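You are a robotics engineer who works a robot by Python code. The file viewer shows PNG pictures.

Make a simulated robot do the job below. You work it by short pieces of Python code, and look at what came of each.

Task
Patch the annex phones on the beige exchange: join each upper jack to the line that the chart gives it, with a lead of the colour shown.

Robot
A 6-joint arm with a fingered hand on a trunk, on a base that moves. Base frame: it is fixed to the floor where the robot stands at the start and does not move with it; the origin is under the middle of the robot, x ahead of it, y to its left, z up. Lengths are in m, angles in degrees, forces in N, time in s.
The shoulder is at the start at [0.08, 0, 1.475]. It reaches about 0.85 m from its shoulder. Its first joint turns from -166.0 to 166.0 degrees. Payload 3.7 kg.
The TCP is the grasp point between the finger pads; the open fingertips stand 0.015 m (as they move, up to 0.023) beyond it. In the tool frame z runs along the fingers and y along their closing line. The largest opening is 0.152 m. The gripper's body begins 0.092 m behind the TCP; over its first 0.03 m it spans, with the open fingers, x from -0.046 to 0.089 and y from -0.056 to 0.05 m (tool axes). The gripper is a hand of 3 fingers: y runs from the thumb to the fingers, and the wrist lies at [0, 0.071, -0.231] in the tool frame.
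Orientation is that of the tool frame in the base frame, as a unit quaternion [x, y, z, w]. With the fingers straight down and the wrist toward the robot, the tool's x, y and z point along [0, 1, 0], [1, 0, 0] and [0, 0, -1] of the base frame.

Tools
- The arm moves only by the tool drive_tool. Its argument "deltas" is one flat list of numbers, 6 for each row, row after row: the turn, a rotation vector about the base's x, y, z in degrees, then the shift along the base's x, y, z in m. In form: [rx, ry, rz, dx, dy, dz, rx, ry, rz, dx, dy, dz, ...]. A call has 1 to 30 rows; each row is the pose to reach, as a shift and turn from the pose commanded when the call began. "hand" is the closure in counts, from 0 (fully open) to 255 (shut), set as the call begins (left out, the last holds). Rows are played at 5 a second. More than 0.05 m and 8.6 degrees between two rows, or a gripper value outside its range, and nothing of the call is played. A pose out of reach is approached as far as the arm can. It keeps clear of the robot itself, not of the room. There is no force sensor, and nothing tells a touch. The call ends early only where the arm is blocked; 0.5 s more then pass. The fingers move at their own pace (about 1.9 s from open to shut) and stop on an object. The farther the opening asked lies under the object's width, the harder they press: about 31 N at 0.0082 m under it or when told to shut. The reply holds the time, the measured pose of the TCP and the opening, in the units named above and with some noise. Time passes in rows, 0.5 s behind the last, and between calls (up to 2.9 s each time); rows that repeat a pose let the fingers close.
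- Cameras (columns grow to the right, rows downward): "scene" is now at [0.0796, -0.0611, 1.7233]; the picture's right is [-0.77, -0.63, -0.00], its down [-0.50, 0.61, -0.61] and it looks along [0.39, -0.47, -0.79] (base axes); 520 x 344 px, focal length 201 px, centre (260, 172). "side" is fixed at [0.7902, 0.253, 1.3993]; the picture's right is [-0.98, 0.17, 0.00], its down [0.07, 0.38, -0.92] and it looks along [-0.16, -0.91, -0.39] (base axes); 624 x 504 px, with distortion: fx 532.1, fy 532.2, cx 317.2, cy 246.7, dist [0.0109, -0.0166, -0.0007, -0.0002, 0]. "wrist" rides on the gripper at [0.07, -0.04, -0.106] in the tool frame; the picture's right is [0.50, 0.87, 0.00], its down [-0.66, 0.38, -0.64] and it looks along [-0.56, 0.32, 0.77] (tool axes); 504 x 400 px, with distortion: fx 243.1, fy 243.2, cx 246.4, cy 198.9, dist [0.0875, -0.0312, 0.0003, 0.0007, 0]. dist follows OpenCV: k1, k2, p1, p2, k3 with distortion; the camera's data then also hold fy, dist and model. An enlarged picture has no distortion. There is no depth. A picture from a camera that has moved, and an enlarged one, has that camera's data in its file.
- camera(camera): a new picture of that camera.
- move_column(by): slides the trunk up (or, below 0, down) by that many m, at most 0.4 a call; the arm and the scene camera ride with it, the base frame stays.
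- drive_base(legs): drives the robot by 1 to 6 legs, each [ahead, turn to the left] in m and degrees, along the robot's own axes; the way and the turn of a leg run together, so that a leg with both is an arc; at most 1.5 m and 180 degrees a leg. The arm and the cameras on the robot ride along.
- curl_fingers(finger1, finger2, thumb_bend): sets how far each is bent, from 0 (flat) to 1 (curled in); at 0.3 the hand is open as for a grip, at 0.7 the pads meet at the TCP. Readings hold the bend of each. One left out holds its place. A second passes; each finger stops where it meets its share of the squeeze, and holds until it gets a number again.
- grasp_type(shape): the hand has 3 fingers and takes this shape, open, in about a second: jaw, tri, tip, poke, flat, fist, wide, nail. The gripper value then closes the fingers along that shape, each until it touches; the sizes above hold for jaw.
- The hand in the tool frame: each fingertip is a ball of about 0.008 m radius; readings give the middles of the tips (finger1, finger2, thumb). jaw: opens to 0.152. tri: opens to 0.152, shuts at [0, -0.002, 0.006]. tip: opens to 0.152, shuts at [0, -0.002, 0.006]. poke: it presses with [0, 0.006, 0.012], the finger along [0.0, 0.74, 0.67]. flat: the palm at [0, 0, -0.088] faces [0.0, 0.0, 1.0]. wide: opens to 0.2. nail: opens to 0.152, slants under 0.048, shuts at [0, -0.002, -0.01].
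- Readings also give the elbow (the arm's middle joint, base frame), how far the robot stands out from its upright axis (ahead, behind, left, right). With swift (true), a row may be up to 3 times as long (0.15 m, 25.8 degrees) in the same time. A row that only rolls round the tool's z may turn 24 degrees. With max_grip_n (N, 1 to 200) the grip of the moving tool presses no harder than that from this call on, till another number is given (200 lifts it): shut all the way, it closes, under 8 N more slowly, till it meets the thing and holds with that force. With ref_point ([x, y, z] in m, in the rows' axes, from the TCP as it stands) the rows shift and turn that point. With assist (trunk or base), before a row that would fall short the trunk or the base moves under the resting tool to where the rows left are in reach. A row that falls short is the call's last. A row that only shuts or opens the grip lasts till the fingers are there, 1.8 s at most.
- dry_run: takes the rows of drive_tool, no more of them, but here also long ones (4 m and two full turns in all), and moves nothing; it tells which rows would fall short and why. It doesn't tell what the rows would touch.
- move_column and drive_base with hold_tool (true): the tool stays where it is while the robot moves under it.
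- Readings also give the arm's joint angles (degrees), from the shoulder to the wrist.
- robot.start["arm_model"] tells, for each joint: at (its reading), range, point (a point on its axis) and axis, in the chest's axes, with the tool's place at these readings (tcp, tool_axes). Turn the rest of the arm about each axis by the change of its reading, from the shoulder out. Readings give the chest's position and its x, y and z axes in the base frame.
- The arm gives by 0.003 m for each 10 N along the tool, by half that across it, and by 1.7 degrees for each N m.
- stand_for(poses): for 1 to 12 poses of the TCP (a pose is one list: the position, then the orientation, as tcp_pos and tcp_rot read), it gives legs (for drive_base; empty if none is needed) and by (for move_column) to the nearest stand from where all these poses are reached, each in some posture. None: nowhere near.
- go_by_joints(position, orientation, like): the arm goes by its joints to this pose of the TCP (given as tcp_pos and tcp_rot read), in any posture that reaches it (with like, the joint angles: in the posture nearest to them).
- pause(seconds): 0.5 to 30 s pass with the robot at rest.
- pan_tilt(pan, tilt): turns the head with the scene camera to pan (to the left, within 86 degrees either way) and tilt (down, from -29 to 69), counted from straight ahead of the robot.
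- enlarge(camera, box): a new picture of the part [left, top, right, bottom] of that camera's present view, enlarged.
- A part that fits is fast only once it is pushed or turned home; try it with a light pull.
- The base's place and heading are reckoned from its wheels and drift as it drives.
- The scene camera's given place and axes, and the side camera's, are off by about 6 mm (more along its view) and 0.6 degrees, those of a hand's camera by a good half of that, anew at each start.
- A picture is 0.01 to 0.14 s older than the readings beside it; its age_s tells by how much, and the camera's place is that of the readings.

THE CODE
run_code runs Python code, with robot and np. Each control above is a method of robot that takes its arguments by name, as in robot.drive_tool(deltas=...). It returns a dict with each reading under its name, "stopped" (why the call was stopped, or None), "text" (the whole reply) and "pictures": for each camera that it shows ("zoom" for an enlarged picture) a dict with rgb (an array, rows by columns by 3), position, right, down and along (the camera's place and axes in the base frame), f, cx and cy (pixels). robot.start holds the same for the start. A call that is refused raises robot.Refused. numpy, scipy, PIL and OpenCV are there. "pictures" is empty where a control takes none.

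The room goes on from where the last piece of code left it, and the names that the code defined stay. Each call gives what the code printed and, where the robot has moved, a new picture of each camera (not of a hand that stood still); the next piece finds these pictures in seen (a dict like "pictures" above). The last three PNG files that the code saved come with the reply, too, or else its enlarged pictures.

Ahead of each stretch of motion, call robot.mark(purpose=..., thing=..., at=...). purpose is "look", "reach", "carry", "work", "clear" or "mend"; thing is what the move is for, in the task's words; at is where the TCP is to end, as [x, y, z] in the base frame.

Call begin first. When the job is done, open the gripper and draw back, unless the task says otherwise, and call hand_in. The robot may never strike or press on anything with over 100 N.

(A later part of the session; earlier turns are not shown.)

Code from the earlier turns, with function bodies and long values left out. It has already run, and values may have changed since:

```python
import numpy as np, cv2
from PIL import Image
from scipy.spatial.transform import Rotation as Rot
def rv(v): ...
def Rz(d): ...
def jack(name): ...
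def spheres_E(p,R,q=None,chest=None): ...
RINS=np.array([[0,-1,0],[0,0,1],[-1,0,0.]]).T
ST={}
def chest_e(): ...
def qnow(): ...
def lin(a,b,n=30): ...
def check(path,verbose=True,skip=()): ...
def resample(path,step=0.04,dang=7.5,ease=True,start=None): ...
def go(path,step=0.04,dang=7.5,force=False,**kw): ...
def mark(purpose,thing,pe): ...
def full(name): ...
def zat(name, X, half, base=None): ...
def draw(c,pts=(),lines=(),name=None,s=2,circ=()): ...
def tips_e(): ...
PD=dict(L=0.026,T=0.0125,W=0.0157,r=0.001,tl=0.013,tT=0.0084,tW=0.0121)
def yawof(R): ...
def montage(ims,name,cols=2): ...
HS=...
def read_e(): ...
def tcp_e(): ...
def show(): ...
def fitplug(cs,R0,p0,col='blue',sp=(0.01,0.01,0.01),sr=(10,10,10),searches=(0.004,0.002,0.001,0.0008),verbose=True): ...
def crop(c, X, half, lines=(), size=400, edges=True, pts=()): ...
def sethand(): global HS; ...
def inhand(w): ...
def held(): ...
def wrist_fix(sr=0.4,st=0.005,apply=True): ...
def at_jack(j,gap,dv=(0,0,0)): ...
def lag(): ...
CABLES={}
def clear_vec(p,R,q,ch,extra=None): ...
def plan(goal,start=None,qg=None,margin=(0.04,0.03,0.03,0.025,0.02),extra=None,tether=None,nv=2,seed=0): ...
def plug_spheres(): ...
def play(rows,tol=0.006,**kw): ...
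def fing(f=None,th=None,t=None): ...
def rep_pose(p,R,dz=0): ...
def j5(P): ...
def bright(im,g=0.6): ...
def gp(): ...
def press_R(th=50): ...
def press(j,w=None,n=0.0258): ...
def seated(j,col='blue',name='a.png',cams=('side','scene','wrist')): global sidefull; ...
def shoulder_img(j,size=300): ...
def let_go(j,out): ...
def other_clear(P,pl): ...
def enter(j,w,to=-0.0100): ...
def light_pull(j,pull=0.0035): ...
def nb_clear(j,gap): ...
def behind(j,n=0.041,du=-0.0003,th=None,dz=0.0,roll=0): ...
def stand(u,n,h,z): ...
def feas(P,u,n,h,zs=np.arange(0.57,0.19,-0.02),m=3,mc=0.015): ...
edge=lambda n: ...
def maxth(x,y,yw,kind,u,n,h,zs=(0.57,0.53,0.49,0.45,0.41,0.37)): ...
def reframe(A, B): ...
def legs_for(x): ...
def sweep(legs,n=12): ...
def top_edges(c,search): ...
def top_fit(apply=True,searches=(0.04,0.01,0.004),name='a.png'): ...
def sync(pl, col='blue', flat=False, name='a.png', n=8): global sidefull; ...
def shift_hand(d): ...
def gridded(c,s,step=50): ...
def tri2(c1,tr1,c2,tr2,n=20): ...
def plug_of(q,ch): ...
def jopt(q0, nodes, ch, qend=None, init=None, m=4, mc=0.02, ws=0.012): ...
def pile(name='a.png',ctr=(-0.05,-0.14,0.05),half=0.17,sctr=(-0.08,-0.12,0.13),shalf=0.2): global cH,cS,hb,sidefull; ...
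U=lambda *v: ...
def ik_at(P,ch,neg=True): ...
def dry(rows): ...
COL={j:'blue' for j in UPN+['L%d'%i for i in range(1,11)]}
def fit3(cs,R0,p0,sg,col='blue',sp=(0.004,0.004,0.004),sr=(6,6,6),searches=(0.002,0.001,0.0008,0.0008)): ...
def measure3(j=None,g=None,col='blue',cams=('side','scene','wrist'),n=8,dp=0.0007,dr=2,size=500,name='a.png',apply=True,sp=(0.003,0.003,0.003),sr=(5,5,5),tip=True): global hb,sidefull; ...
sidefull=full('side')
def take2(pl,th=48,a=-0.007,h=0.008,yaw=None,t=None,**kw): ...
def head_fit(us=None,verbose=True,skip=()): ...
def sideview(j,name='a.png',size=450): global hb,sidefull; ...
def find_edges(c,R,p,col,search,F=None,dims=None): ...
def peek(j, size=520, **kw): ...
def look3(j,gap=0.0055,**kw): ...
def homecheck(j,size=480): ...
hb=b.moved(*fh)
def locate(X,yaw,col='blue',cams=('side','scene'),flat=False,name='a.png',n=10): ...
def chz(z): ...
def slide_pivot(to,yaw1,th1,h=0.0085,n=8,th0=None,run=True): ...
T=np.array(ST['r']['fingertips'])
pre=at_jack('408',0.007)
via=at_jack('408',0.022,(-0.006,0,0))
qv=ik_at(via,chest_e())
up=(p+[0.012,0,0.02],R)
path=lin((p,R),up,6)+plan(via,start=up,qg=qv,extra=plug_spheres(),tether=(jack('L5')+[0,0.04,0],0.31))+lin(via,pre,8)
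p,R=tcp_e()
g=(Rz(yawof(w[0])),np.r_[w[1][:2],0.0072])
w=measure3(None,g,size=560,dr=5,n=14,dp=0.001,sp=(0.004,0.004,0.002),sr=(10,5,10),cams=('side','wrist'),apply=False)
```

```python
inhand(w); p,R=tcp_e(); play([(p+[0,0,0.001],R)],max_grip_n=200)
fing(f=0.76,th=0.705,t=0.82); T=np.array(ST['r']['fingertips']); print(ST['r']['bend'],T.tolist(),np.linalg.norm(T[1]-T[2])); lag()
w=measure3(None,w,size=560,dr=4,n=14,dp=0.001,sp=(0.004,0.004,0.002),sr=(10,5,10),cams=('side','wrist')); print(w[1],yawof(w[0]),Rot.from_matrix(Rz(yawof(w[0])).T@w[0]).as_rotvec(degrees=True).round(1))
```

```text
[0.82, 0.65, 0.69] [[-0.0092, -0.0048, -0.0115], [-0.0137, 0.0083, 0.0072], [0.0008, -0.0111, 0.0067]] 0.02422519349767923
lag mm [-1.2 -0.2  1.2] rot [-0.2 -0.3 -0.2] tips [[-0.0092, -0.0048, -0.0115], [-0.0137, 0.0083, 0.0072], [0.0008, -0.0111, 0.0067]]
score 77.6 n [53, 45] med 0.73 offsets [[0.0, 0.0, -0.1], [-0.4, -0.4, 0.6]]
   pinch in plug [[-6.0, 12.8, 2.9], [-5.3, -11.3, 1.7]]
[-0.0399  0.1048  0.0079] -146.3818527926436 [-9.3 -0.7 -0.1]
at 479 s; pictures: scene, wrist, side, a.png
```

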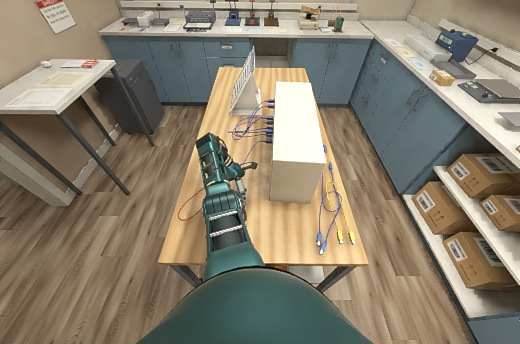

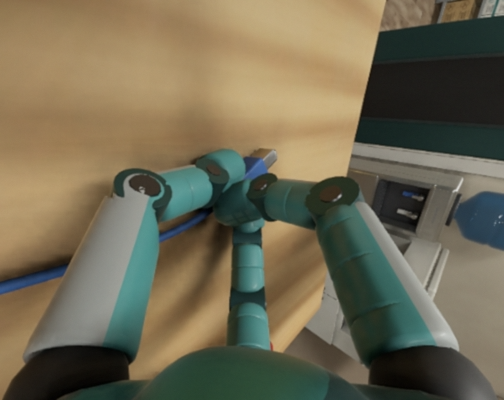

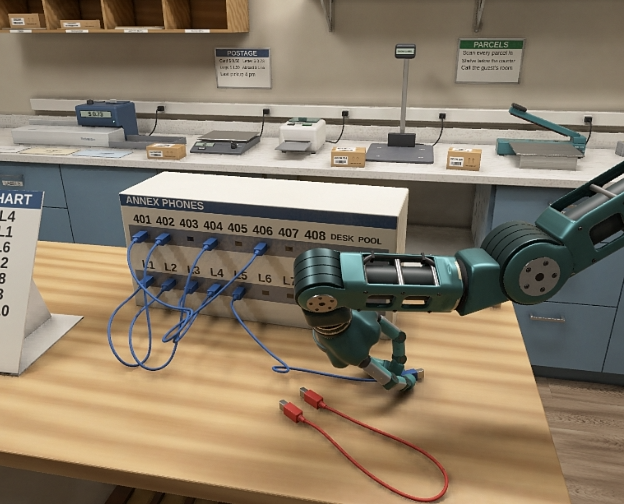

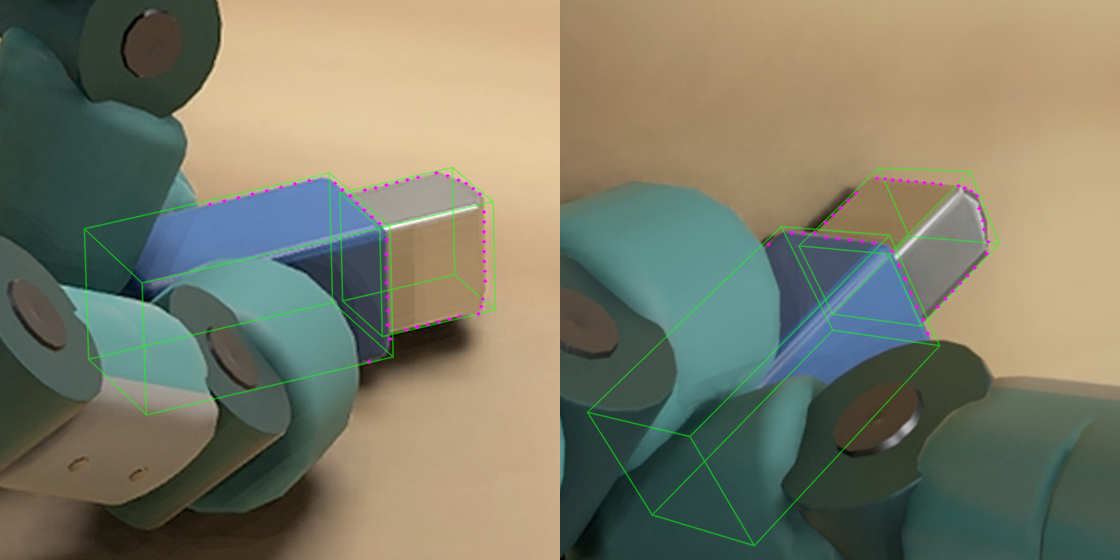

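```python
inhand(w); sethand()
pre=at_jack('408',0.007); via=at_jack('408',0.022,(-0.004,0,0)); qv=ik_at(via,chest_e()); print(qv,rep_pose(*pre),rep_pose(*at_jack('408',-0.01)))
p,R=tcp_e(); up=(p+[0.012,0,0.02],R)
path=lin((p,R),up,6)+plan(via,start=up,qg=qv,extra=plug_spheres(),tether=(jack('L5')+[0,0.04,0],0.31))+lin(via,pre,8); ok,best=check(path[4:])
if ok and min(best.values())>0.008:
    mark('carry','free plug of the blue lead to jack 408',at_jack('408',-0.0127)[0]); go(path); show()
    wrist_fix(sr=0.2,st=0.004); w=measure3('408',dr=2,n=8)
```

```text
[ -22.1488   20.8593   73.8498 -128.7819  -52.6254 -112.4126] ('OK', [-20, 20, 75, 51, 51, 69], [20, 31, 427, 77, 77]) ('OK', [-18, 19, 77, 50, 49, 70], [18, 14, 430, 77, 81])
plan len 0.21 clear(table,exch,chart,plugs,cables) [ 20.  22. 425.  81.  76.] mid [ 53.  51. 427.  93.  81.] tcp lo [-0.02  0.06  0.04] hi [0.12 0.1  0.16]
ok qmin [ -31.   20.   42. -129. -108. -161.] qmax [ -17.   54.   75.  -30.  -51. -111.] end [ -20.   20.   75. -129.  -51. -111.] jump 2.8 {'table': 17, 'exch': 31, 'chart': 425, 'plugs': 77}
ok qmin [ -31.   20.   42. -129. -108. -161.] qmax [ -17.   54.   75.  -30.  -51. -111.] end [ -20.   20.   75. -129.  -51. -111.] jump 1.5 {'table': 4, 'exch': 31, 'chart': 425, 'plugs': 77}
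t 482.8 cmd [0.1219 0.0402 0.1553] read-cmd mm [ 1.8  1.4 -1.1] 0.3 q [ -20.1   20.8   73.7 -129.6  -51.3 -110.8] bend [0.82, 0.66, 0.7] tips [[-0.0092, -0.0048, -0.0115], [-0.013, 0.0076, 0.0062], [-0.0004, -0.0124, 0.0084]]
face: n 23 inl 23 med 0.22 rot [-0.04 -0.01 -0.06] shift mm [ 0.29  0.51 -1.48]
score 94.6 n [9, 54, 40] med 0.37 offsets [[-0.1, -0.0, -0.0], [0.1, -0.0, 0.1], [0.2, 0.1, -0.0]]
   tip-jack [ 0.41  6.4  -2.77] angles [-10.2  -3.3  -2.9]
   pinch in plug [[-7.5, 12.4, 4.8], [-6.3, -11.2, 2.6]]
at 483 s; pictures: scene, wrist, side, a.png
```

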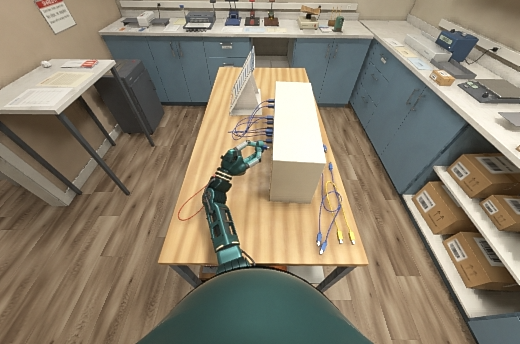

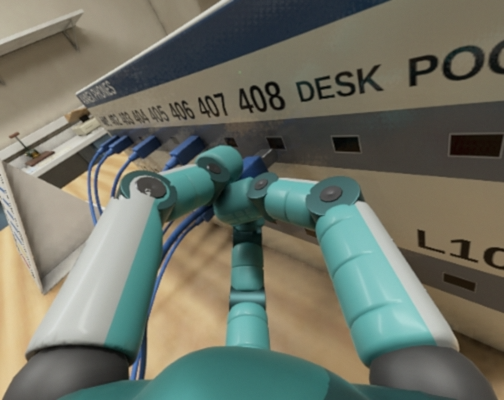

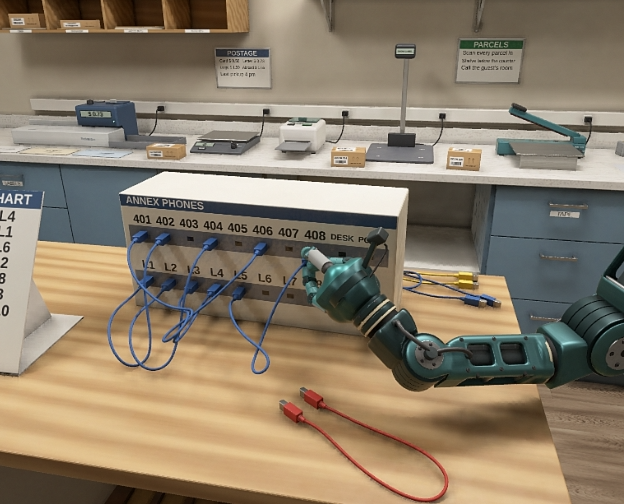

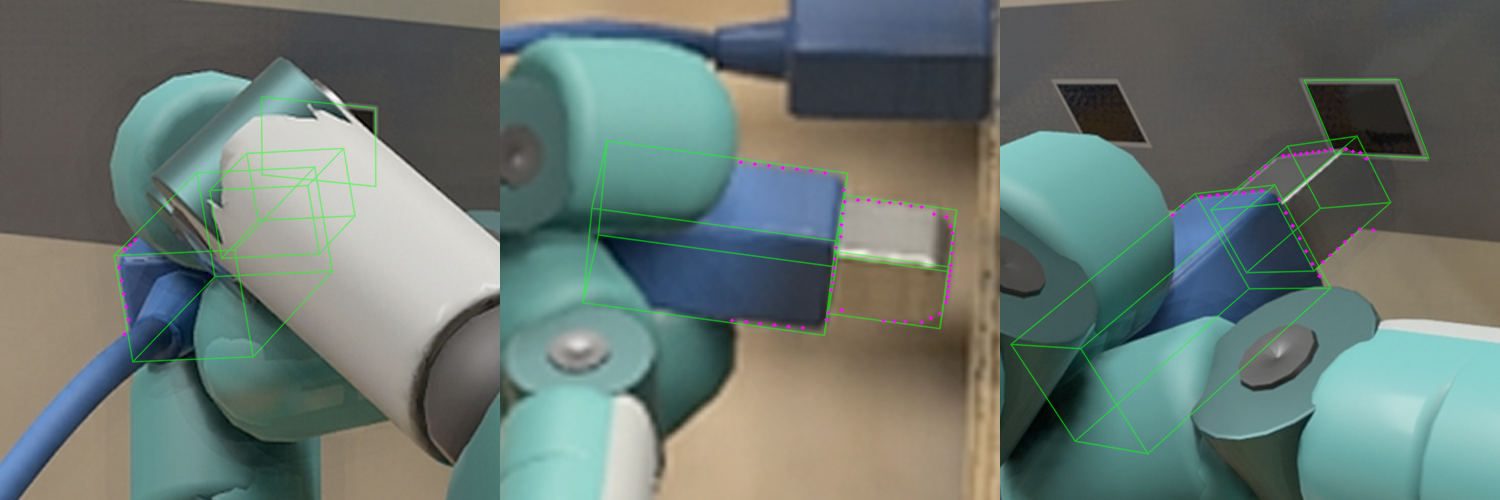

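```python
inhand(w); sethand()
for rl in (0,-2,-3):
    ST['RI']=RINS@rv([np.radians(rl),0,0])
    for g_ in (0.004,-0.008):
        P=at_jack('408',g_); q=ik_at(P,chest_e()); S=spheres_E(*P,q,chest_e()); i=np.argsort(S[:,2]-S[:,3])[:2]; print(rl,g_,np.round(q),(clear_vec(*P,q,chest_e())*1e3).round(),i,len(HS),S[i].round(3).tolist())
ST['RI']=RINS
c=zat('side',[-0.08,0.2,0.06],0.09,sidefull); S=spheres_E(*tcp_e(),qnow(),chest_e())
Image.fromarray(draw(c,circ=[(s[:3],s[3]) for s in S[len(HS)-5:]],s=1.6)).save('b.png')
```

```text
0 0.004 [ -18.   21.   64. -147.  -60.  -92.] [  1.  27. 431.  78.  82.] [60 61] 47 [[-0.057, 0.165, 0.049, 0.048], [-0.057, 0.165, 0.049, 0.045]]
0 -0.008 [ -16.   20.   66. -148.  -59.  -91.] [  1.  15. 434.  78.  85.] [60 59] 47 [[-0.057, 0.153, 0.049, 0.048], [-0.098, 0.138, 0.052, 0.048]]
-2 0.004 [ -18.   20.   67. -145.  -57.  -94.] [  7.  27. 431.  79.  81.] [60 55] 47 [[-0.06, 0.165, 0.055, 0.048], [-0.225, 0.099, 0.062, 0.055]]
-2 -0.008 [ -16.   19.   69. -146.  -56.  -93.] [  6.  15. 434.  79.  85.] [55 60] 47 [[-0.227, 0.091, 0.061, 0.055], [-0.06, 0.153, 0.055, 0.048]]
-3 0.004 [ -18.   20.   69. -144.  -56.  -96.] [  8.  27. 431.  79.  81.] [55 60] 47 [[-0.226, 0.099, 0.063, 0.055], [-0.062, 0.165, 0.059, 0.048]]
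-3 -0.008 [ -16.   19.   70. -145.  -54.  -95.] [  6.  15. 434.  79.  85.] [55 60] 47 [[-0.228, 0.091, 0.061, 0.055], [-0.062, 0.153, 0.059, 0.048]]
at 483 s; pictures: b.png
```

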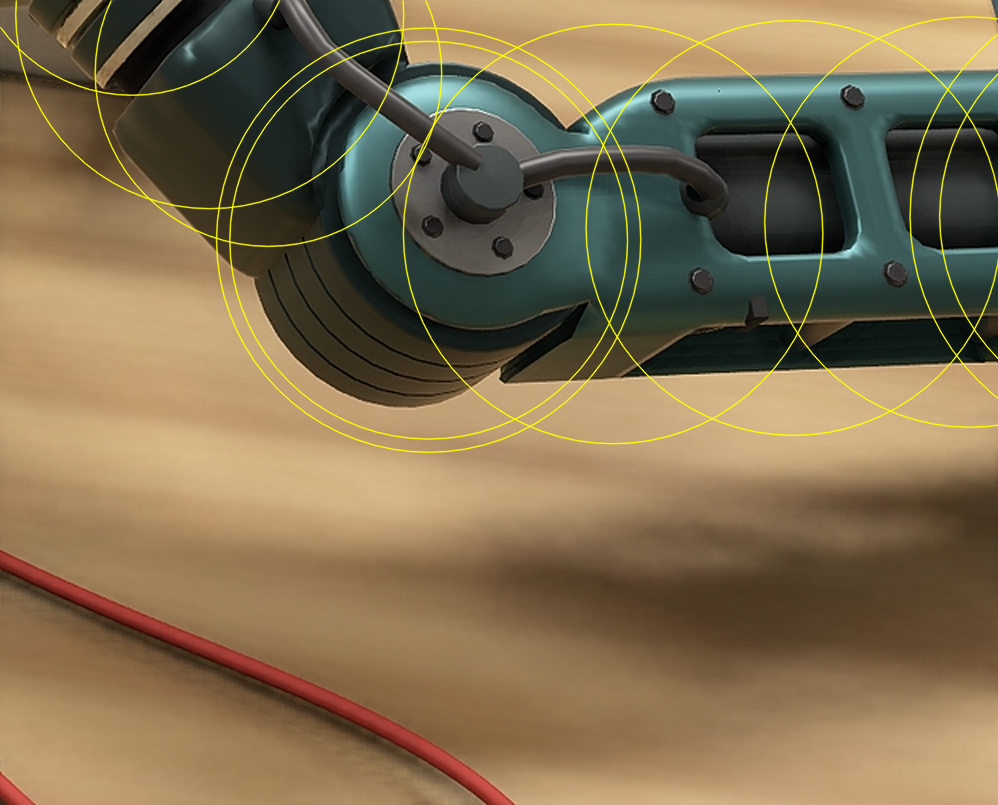

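```python
ST['RI']=RINS@rv([np.radians(-1.5),0,0])@rv([0,0,np.radians(-0.5)])
P=at_jack('408',0.004); path=lin(tcp_e(),at_jack('408',0.0065),10)+lin(at_jack('408',0.0065),P,5); ok,best=check(path)
rows=resample(path[:10],0.02,4)+[P]; play(rows); lag()
wrist_fix(sr=0.2,st=0.003); w=measure3('408',dr=1,dp=0.0004,n=6,sp=(0.002,0.001,0.001),sr=(3,2,2))
```

```text
ok qmin [ -20.   21.   67. -145.  -58. -109.] qmax [ -18.   21.   73. -131.  -52.  -94.] end [ -18.   21.   67. -145.  -58.  -94.] jump 1.8 {'table': 7, 'exch': 27, 'chart': 426, 'plugs': 77}
lag mm [-0.7 -0.6 -1.5] rot [-0.1 -0.3 -0.3] tips [[-0.0092, -0.0048, -0.0115], [-0.013, 0.0076, 0.0062], [-0.0004, -0.0124, 0.0084]]
face: n 19 inl 19 med 0.09 rot [-0.1  -0.31 -0.07] shift mm [-0.68 -0.45 -1.53]
score 92.9 n [11, 53, 42] med 0.41 offsets [[-0.1, 0.0, -0.0], [0.1, -0.0, 0.2], [0.1, 0.1, 0.0]]
   tip-jack [ 0.03  3.18 -0.76] angles [0.  0.2 0. ]
   pinch in plug [[-7.8, 12.4, 5.1], [-6.5, -11.2, 2.8]]
at 485 s; pictures: scene, wrist, side, a.png
```

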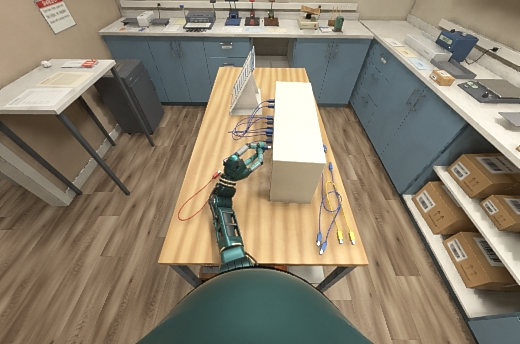

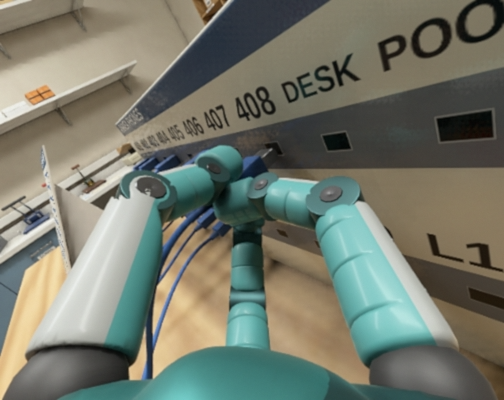

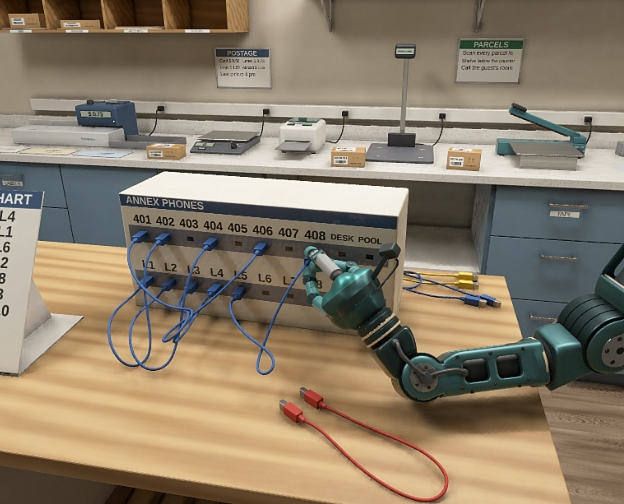

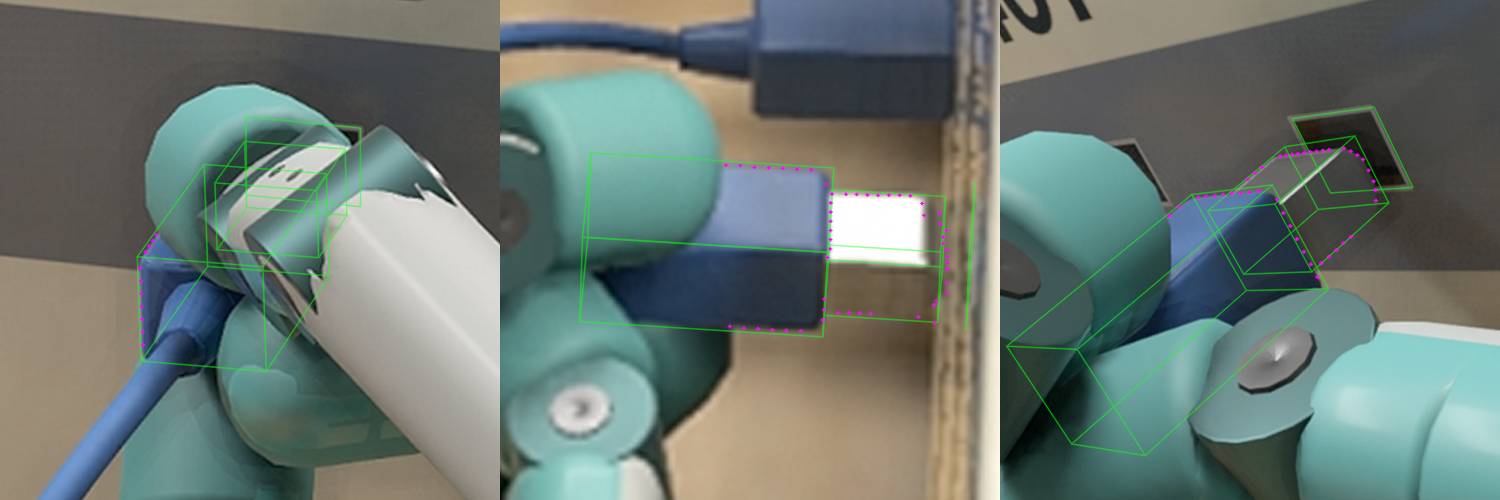

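```python
def enter2(j,w,dv=(0,0,0),to=-0.0095,du=-0.0003):
    inhand(w); mark('work',ST.get('what','blue lead')+' into jack '+j,at_jack(j,-0.007)[0])
    p,R=tcp_e(); e=jack(j)+dv-(w[1]+w[0][:,0]*(PD['L']/2+PD['tl'])); n0=read_e()[0][1]-p[1]
    play([(p+[e[0],0.35*e[1],e[2]],R),(p+[e[0],e[1],e[2]],R),(p+[e[0],e[1]-0.004,e[2]],R)],tol=0.012); lag()
    d=read_e()[0][1]-tcp_e()[0][1]-n0; print('held back mm',round(d*1e3,1))
    if d>0.0022: return False
    play([(p+[e[0]+du*0.5,e[1]-0.007,e[2]],R),(p+[e[0]+du,e[1]+to,e[2]],R)],tol=0.012); lag(); return True
print(enter2('408',w)); w=peek('408')
```

```text
lag mm [-1.2  1.7  0.2] rot [-0.   0.  -0.2] tips [[-0.0092, -0.0048, -0.0115], [-0.013, 0.0076, 0.0062], [-0.0004, -0.0124, 0.0084]]
held back mm 1.8
lag mm [-1.5  2.9 -1.3] rot [-0.   0.1 -0.1] tips [[-0.0092, -0.0048, -0.0115], [-0.013, 0.0076, 0.0062], [-0.0004, -0.0124, 0.0084]]
True
face: n 25 inl 25 med 0.14 rot [-0.1   0.09  0.14] shift mm [-1.34 -0.15  0.45]
score 38.9 n [11, 15, 16] med 0.26 offsets [[-0.0, -0.0, -0.0], [0.1, -0.1, 0.1], [0.2, 0.2, 0.0]]
   tip-jack [-0.76 -5.68  0.93] angles [0.2 1.7 1.1]
   pinch in plug [[-7.0, 12.5, 4.8], [-6.1, -11.2, 2.7]]
   actual-cmd [-1.05  3.13  0.42]
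at 486 s; pictures: scene, wrist, side, a.png
```

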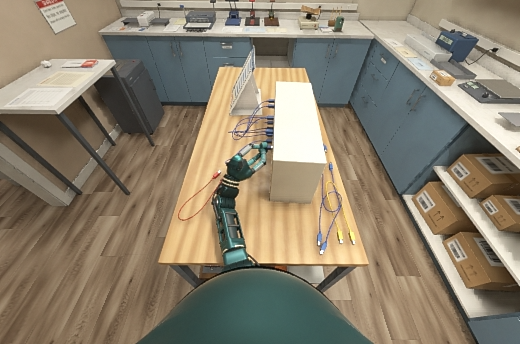

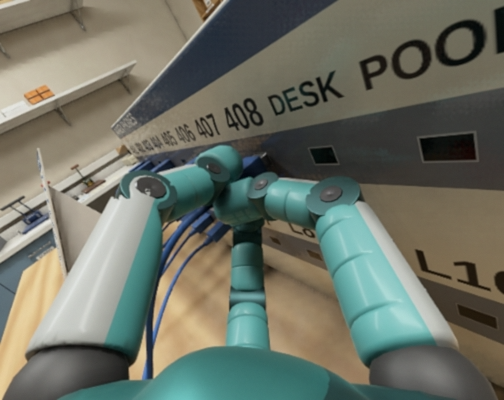

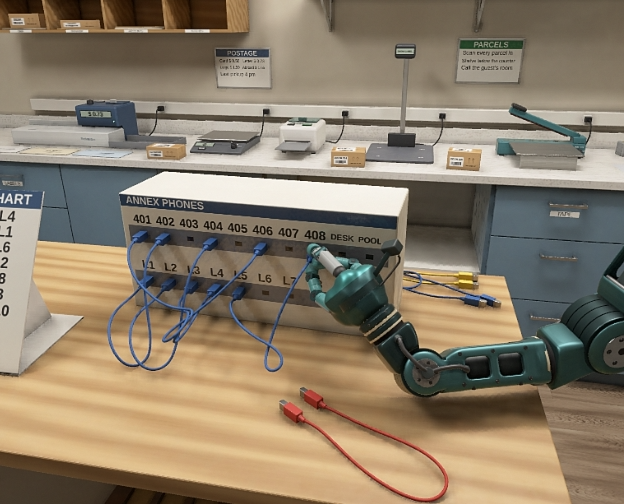

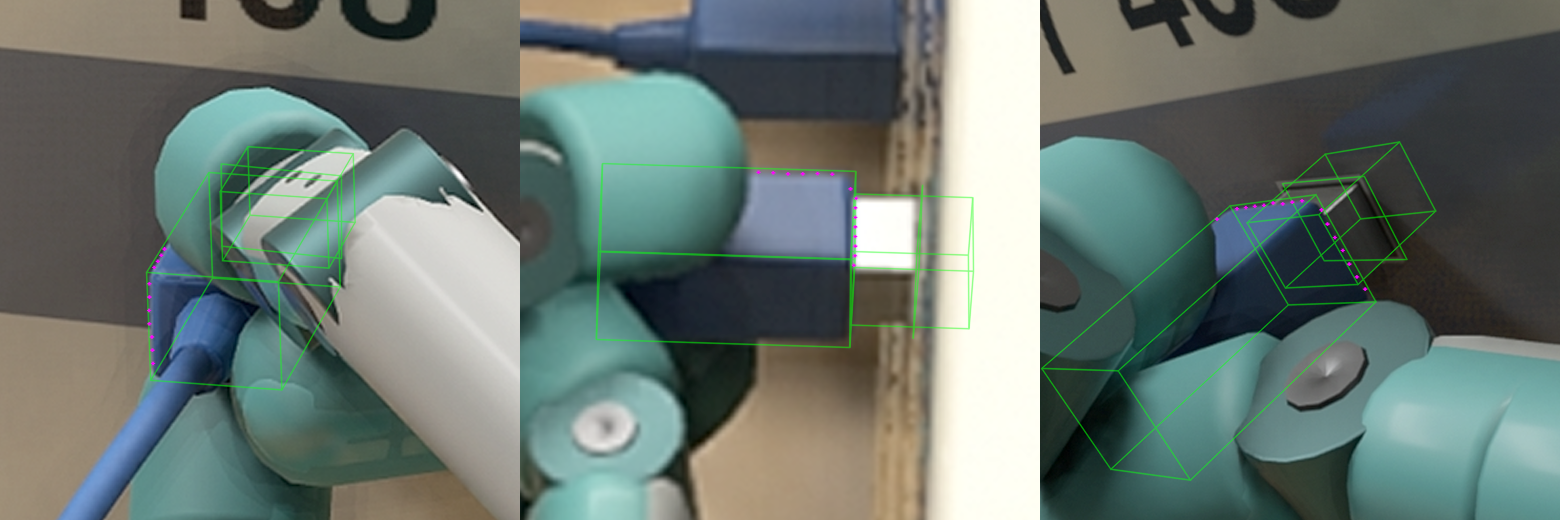

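```python
p,R=tcp_e(); play([(p+[0.0007,-0.002,0],R)],tol=0.012); lag()
print(rep_pose(jack('408')+[0,0.041,0]-press_R(49)@gp(),press_R(49)))
behind('408',th=49)
wrist_fix(sr=0.2,st=0.003); w=look3('408')
```

```text
lag mm [-0.2  3.8  1.7] rot [-0.1  0.2  0.2] tips [[-0.0092, -0.0048, -0.0115], [-0.013, 0.0076, 0.0062], [-0.0004, -0.0124, 0.0084]]
('OK', [-21, 20, 81, 65, 44, 51], [28, 33, 419, 71, 69])
back mm [ 5.1 17.  -0.8] turn [ 0.8 18.3 -4.3]
lag mm [-2.5 -0.9 -0.6] rot [0.  0.3 0.1] tips [[-0.0092, -0.0048, -0.0115], [-0.0215, 0.0131, 0.006], [0.0009, -0.0152, 0.007]]
face: n 26 inl 26 med 0.19 rot [-0.05 -0.01  0.23] shift mm [-1.7  -0.51  0.62]
score 86.2 n [52, 41] med 0.35 offsets [[-0.0, 0.0, -0.0], [0.1, 0.0, 0.1], [0.2, -0.1, -0.2]]
   tip-jack [-0.62 -5.99  0.86] angles [ 1.  -0.4  2.6]
   pinch in plug [[-22.3, 15.5, -3.2], [-23.5, -20.3, 1.0]]
   shoulder gap 6.69 rear-jack [-0.4 34.  -0.6]
at 502 s; pictures: scene, wrist, side, a.png
```

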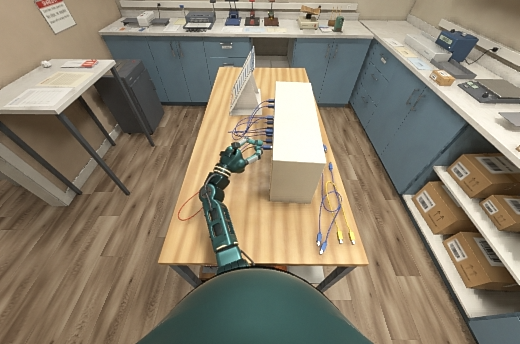

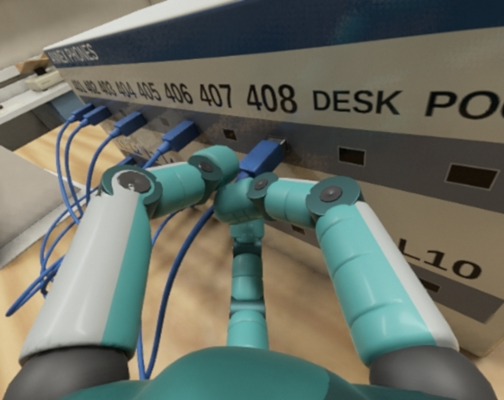

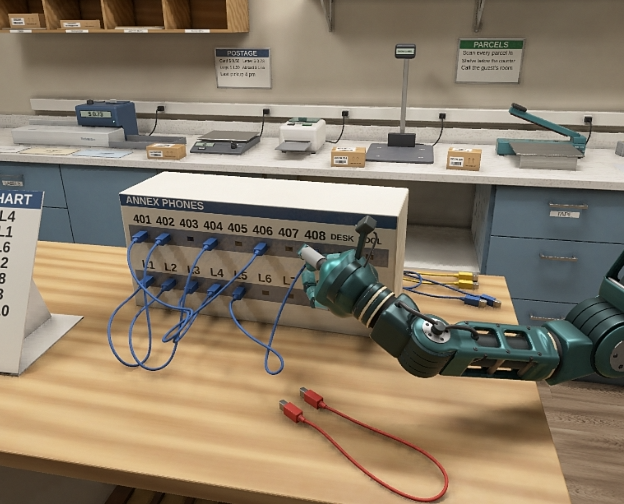

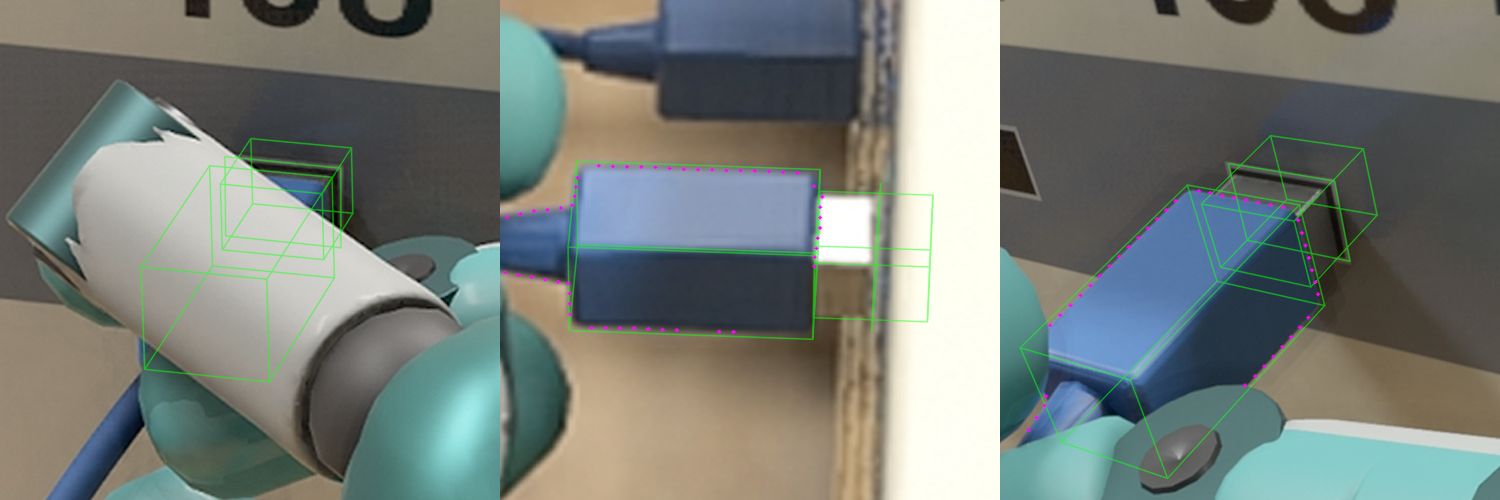

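```python
press('408',w); w=homecheck('408')
```

```text
lag mm [-0.7 -0.2 -0.8] rot [ 0.2  0.1 -0. ] tips [[-0.0092, -0.0048, -0.0115], [-0.0093, 0.0048, 0.006], [0.0002, -0.0103, 0.0056]]
ok qmin [ -20.   19.   82. -115.  -44. -129.] qmax [ -19.   20.   83. -115.  -42. -129.] end [ -19.   19.   83. -115.  -42. -129.] jump 0.6 {'table': 26, 'exch': 17, 'chart': 422, 'plugs': 75}
lag mm [-0.4  8.3  1.6] rot [ 0.1 -0.   0.5] tips [[-0.0092, -0.0048, -0.0131], [-0.0091, 0.0051, 0.0046], [-0.0005, -0.0105, 0.0084]]
face: n 29 inl 29 med 0.18 rot [0.08 0.   0.67] shift mm [-1.79 -1.45  0.64]
score 42.0 n [24, 24] med 0.33 offsets [[0.0, 0.0, -0.0], [0.0, 0.7, 0.0], [-0.1, -1.6, -0.1]]
   tip-jack [  0.17 -14.34  -0.09] angles [ 4.1  1.5 -0.1]
   pinch in plug [[-20.5, 8.8, -2.6], [-20.9, -7.9, 4.7]]
   shoulder gap -1.65 rear-jack [-0.9 25.6  0.3]
   actual-cmd [-1.14  6.35  0.41]
at 508 s; pictures: scene, wrist, side, a.png
```

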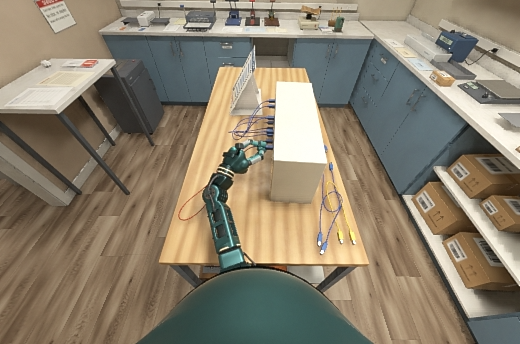

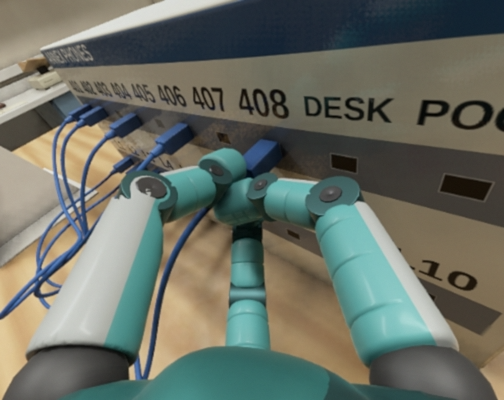

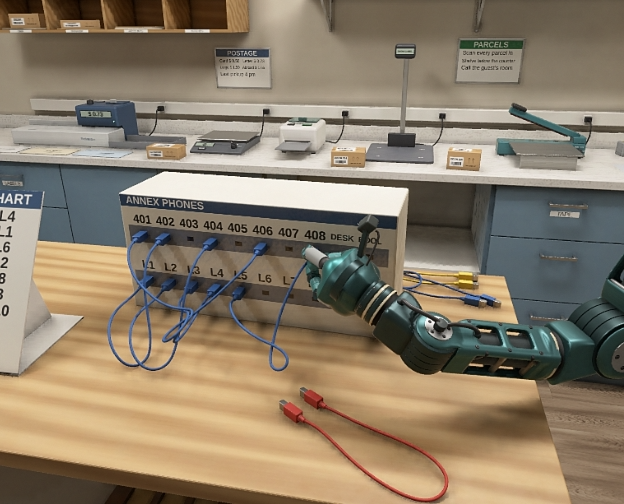

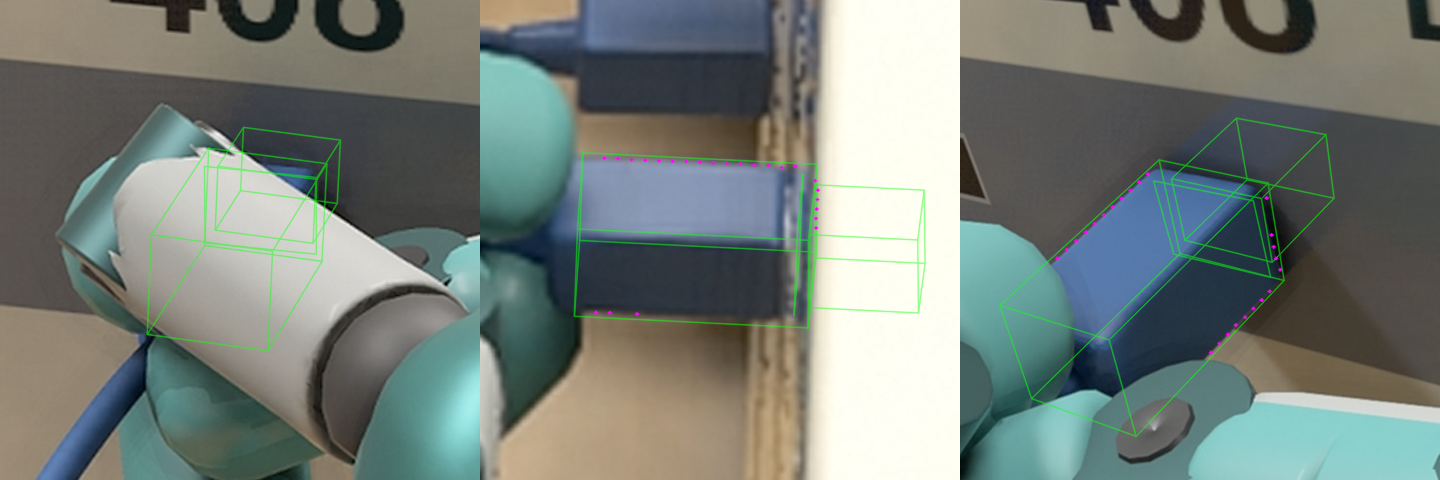

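```python
def shoulder(j,name='a.png',size=600):
    global sidefull,hb
    cmd0=ST['cmd']; ST['cmd']=read_e(); f=wrist_fix(sr=0.5,st=0.004,apply=False); X=jack(j)+[0,0.004,0]; ims=[]
    sidefull=full('side'); b,fh=head_fit(verbose=False,skip=(j,)); hb=b.moved(*fh)
    cs=[zat('side',X,0.03,sidefull),zat('scene',X,0.03,hb).moved(*fh)]+([zat('wrist',X,0.02).moved(*f)] if f is not None else []); ST['cmd']=cmd0
    if f is not None:
        ST['usetip']=False; w=fitplug(cs[2:],RINS,jack(j)+[0,PD['L']/2+0.0005,0],col=COL[j],sp=(0.003,0.0003,0.0003),sr=(2,2,2),searches=(0.002,0.001,0.0008),verbose=False); ST['usetip']=True
        if w: print('wrist: shoulder gap',round(1e3*(w[1][1]-PD['L']/2),2),Rot.from_matrix(RINS.T@w[0]).as_rotvec(degrees=True).round(1))
    C=[jack(j)+[a*0.00715,0,b_*0.00625] for a,b_ in[(1,1),(1,-1),(-1,-1),(-1,1)]]
    montage([bright(crop(c,X,0.014,size=size,edges=False,pts=C),0.7) for c in cs],name,cols=3)
shoulder('408')
```

```text
face: n 24 inl 24 med 0.25 rot [ 0.04 -0.    0.15] shift mm [-0.83 -0.67 -1.06]
wrist: shoulder gap 0.12 [ 2.7 -0.7  1.5]
at 508 s; pictures: a.png
```

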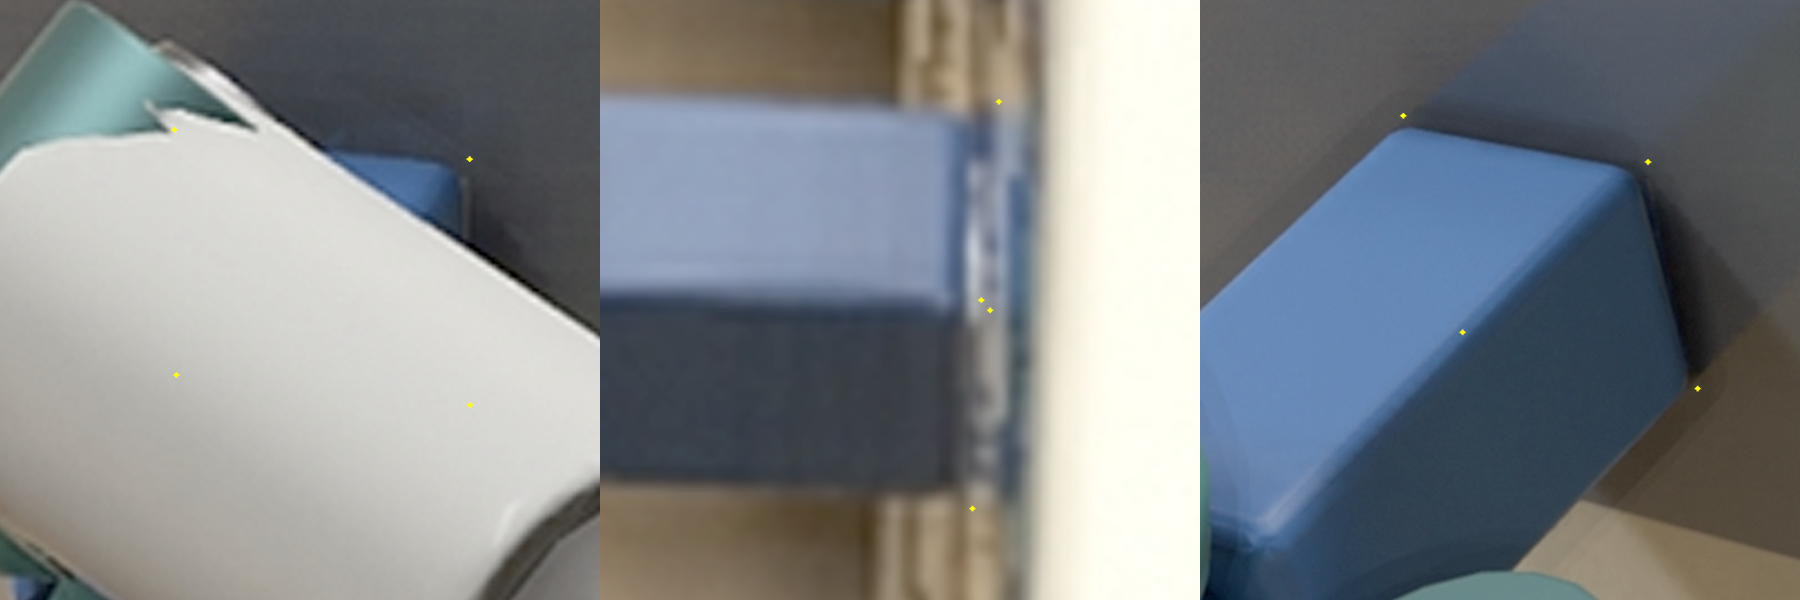

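```python
p,R=tcp_e(); play([(p+[0.001,-0.001,0.0012],R),(p+[-0.0012,-0.002,0.0016],R),(p+[0.0008,-0.002,0.0004],R),(p+[0,-0.002,0.0008],R)],tol=0.014); lag()
shoulder('408')
ims=[bright(crop(zat('scene',jack(j),0.03,hb).moved(hb.R,hb.t),jack(j)+[0,0.004,0],0.014,size=400,edges=False),0.7) for j in ('406','404','402','401')]
montage(ims,'b.png',cols=4)
```

```text
lag mm [0.5 9.6 1.1] rot [0.1 0.1 0.6] tips [[-0.0092, -0.0048, -0.0131], [-0.0102, 0.0069, 0.0065], [0.0001, -0.0096, 0.0075]]
face: n 27 inl 27 med 0.18 rot [ 0.08 -0.01  0.18] shift mm [-1.42 -0.1  -0.21]
wrist: shoulder gap -0.03 [ 3.  -1.5  0.9]
at 509 s; pictures: scene, wrist, side, a.png, b.png
```

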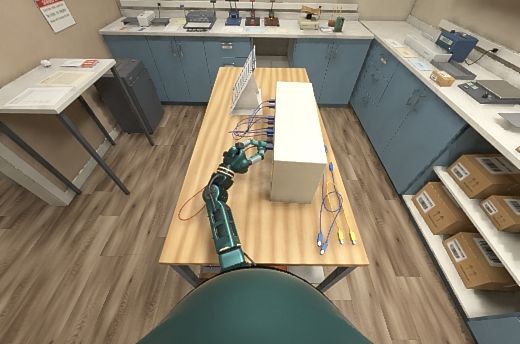

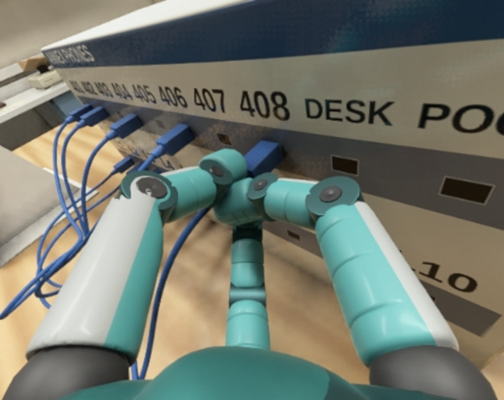

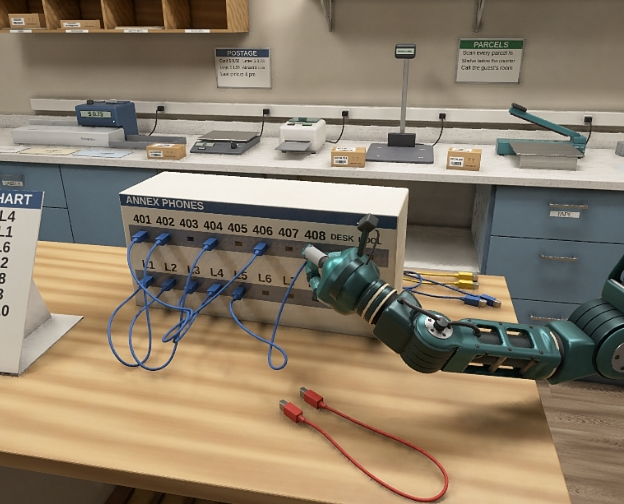

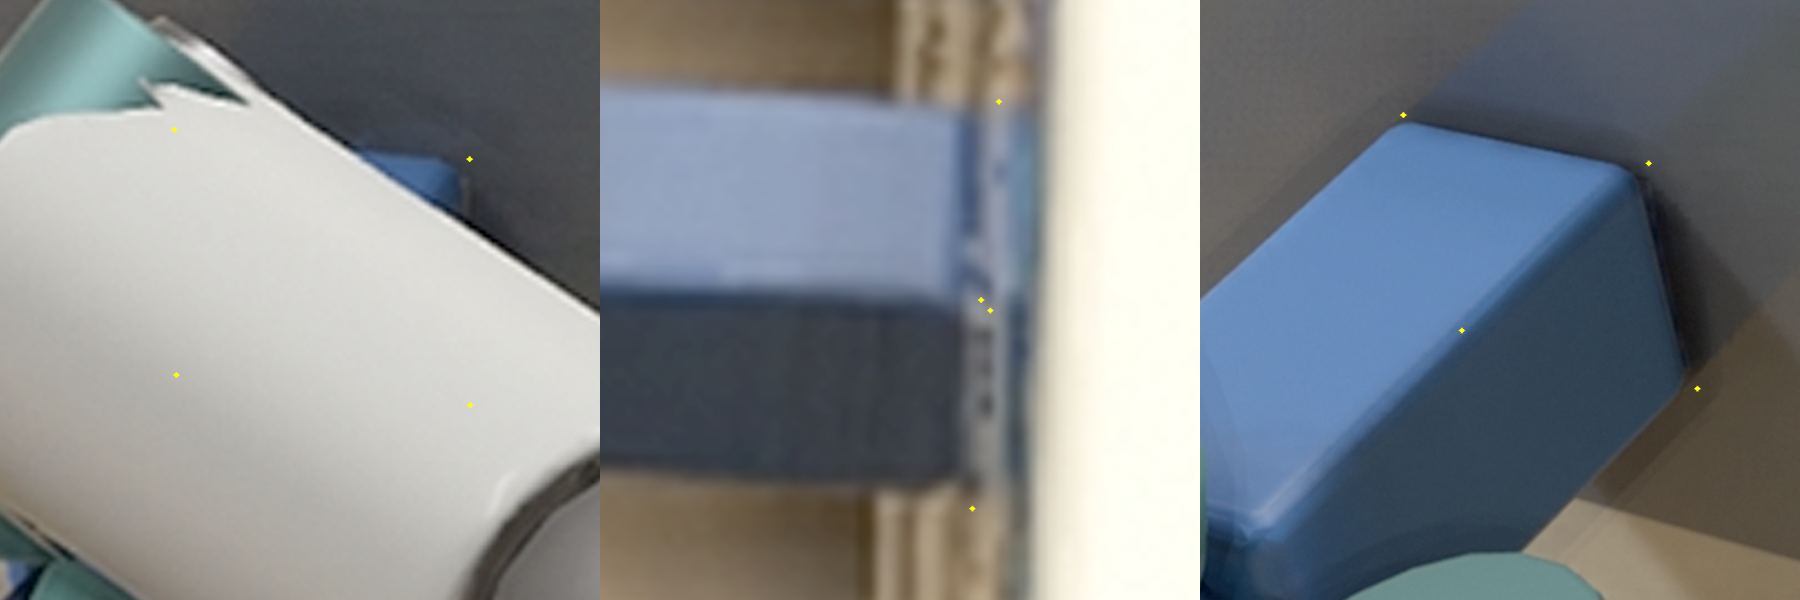

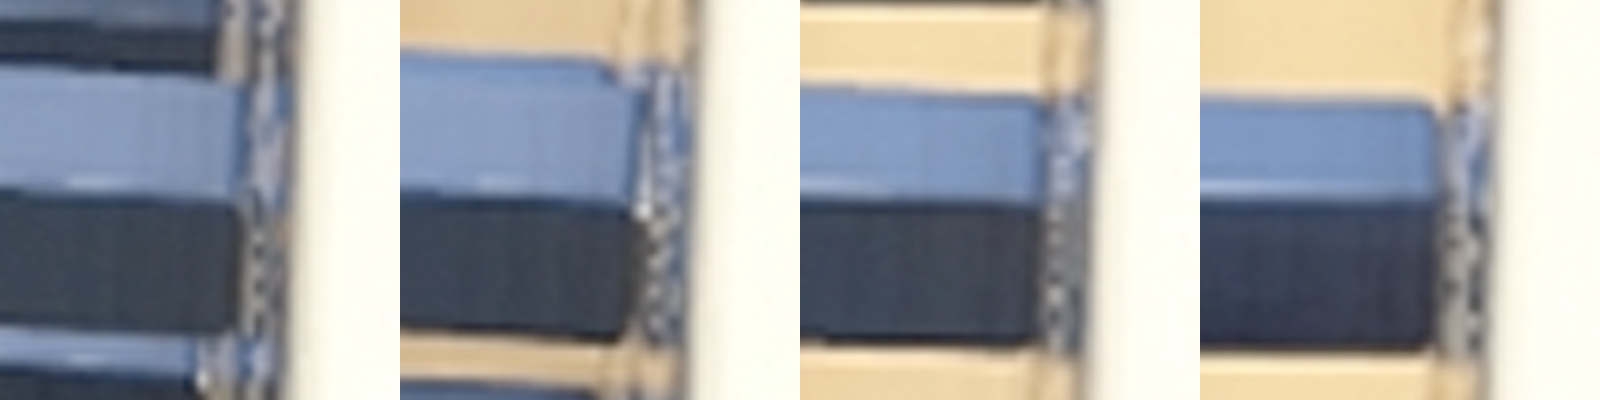

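```python
light_pull('408',0.0025); shoulder('408')
```

```text
lag mm [-1.2 -0.1  0.9] rot [ 0.2 -0.  -0.3] tips [[-0.0087, -0.0053, -0.0118], [-0.009, 0.0045, 0.0063], [-0.0001, -0.0096, 0.0072]]
face: n 23 inl 23 med 0.18 rot [-0.13 -0.    0.1 ] shift mm [ 0.6  -0.49  0.16]
wrist: shoulder gap 0.47 [ 3.4 -1.8 -0.1]
at 510 s; pictures: scene, wrist, side, a.png
```

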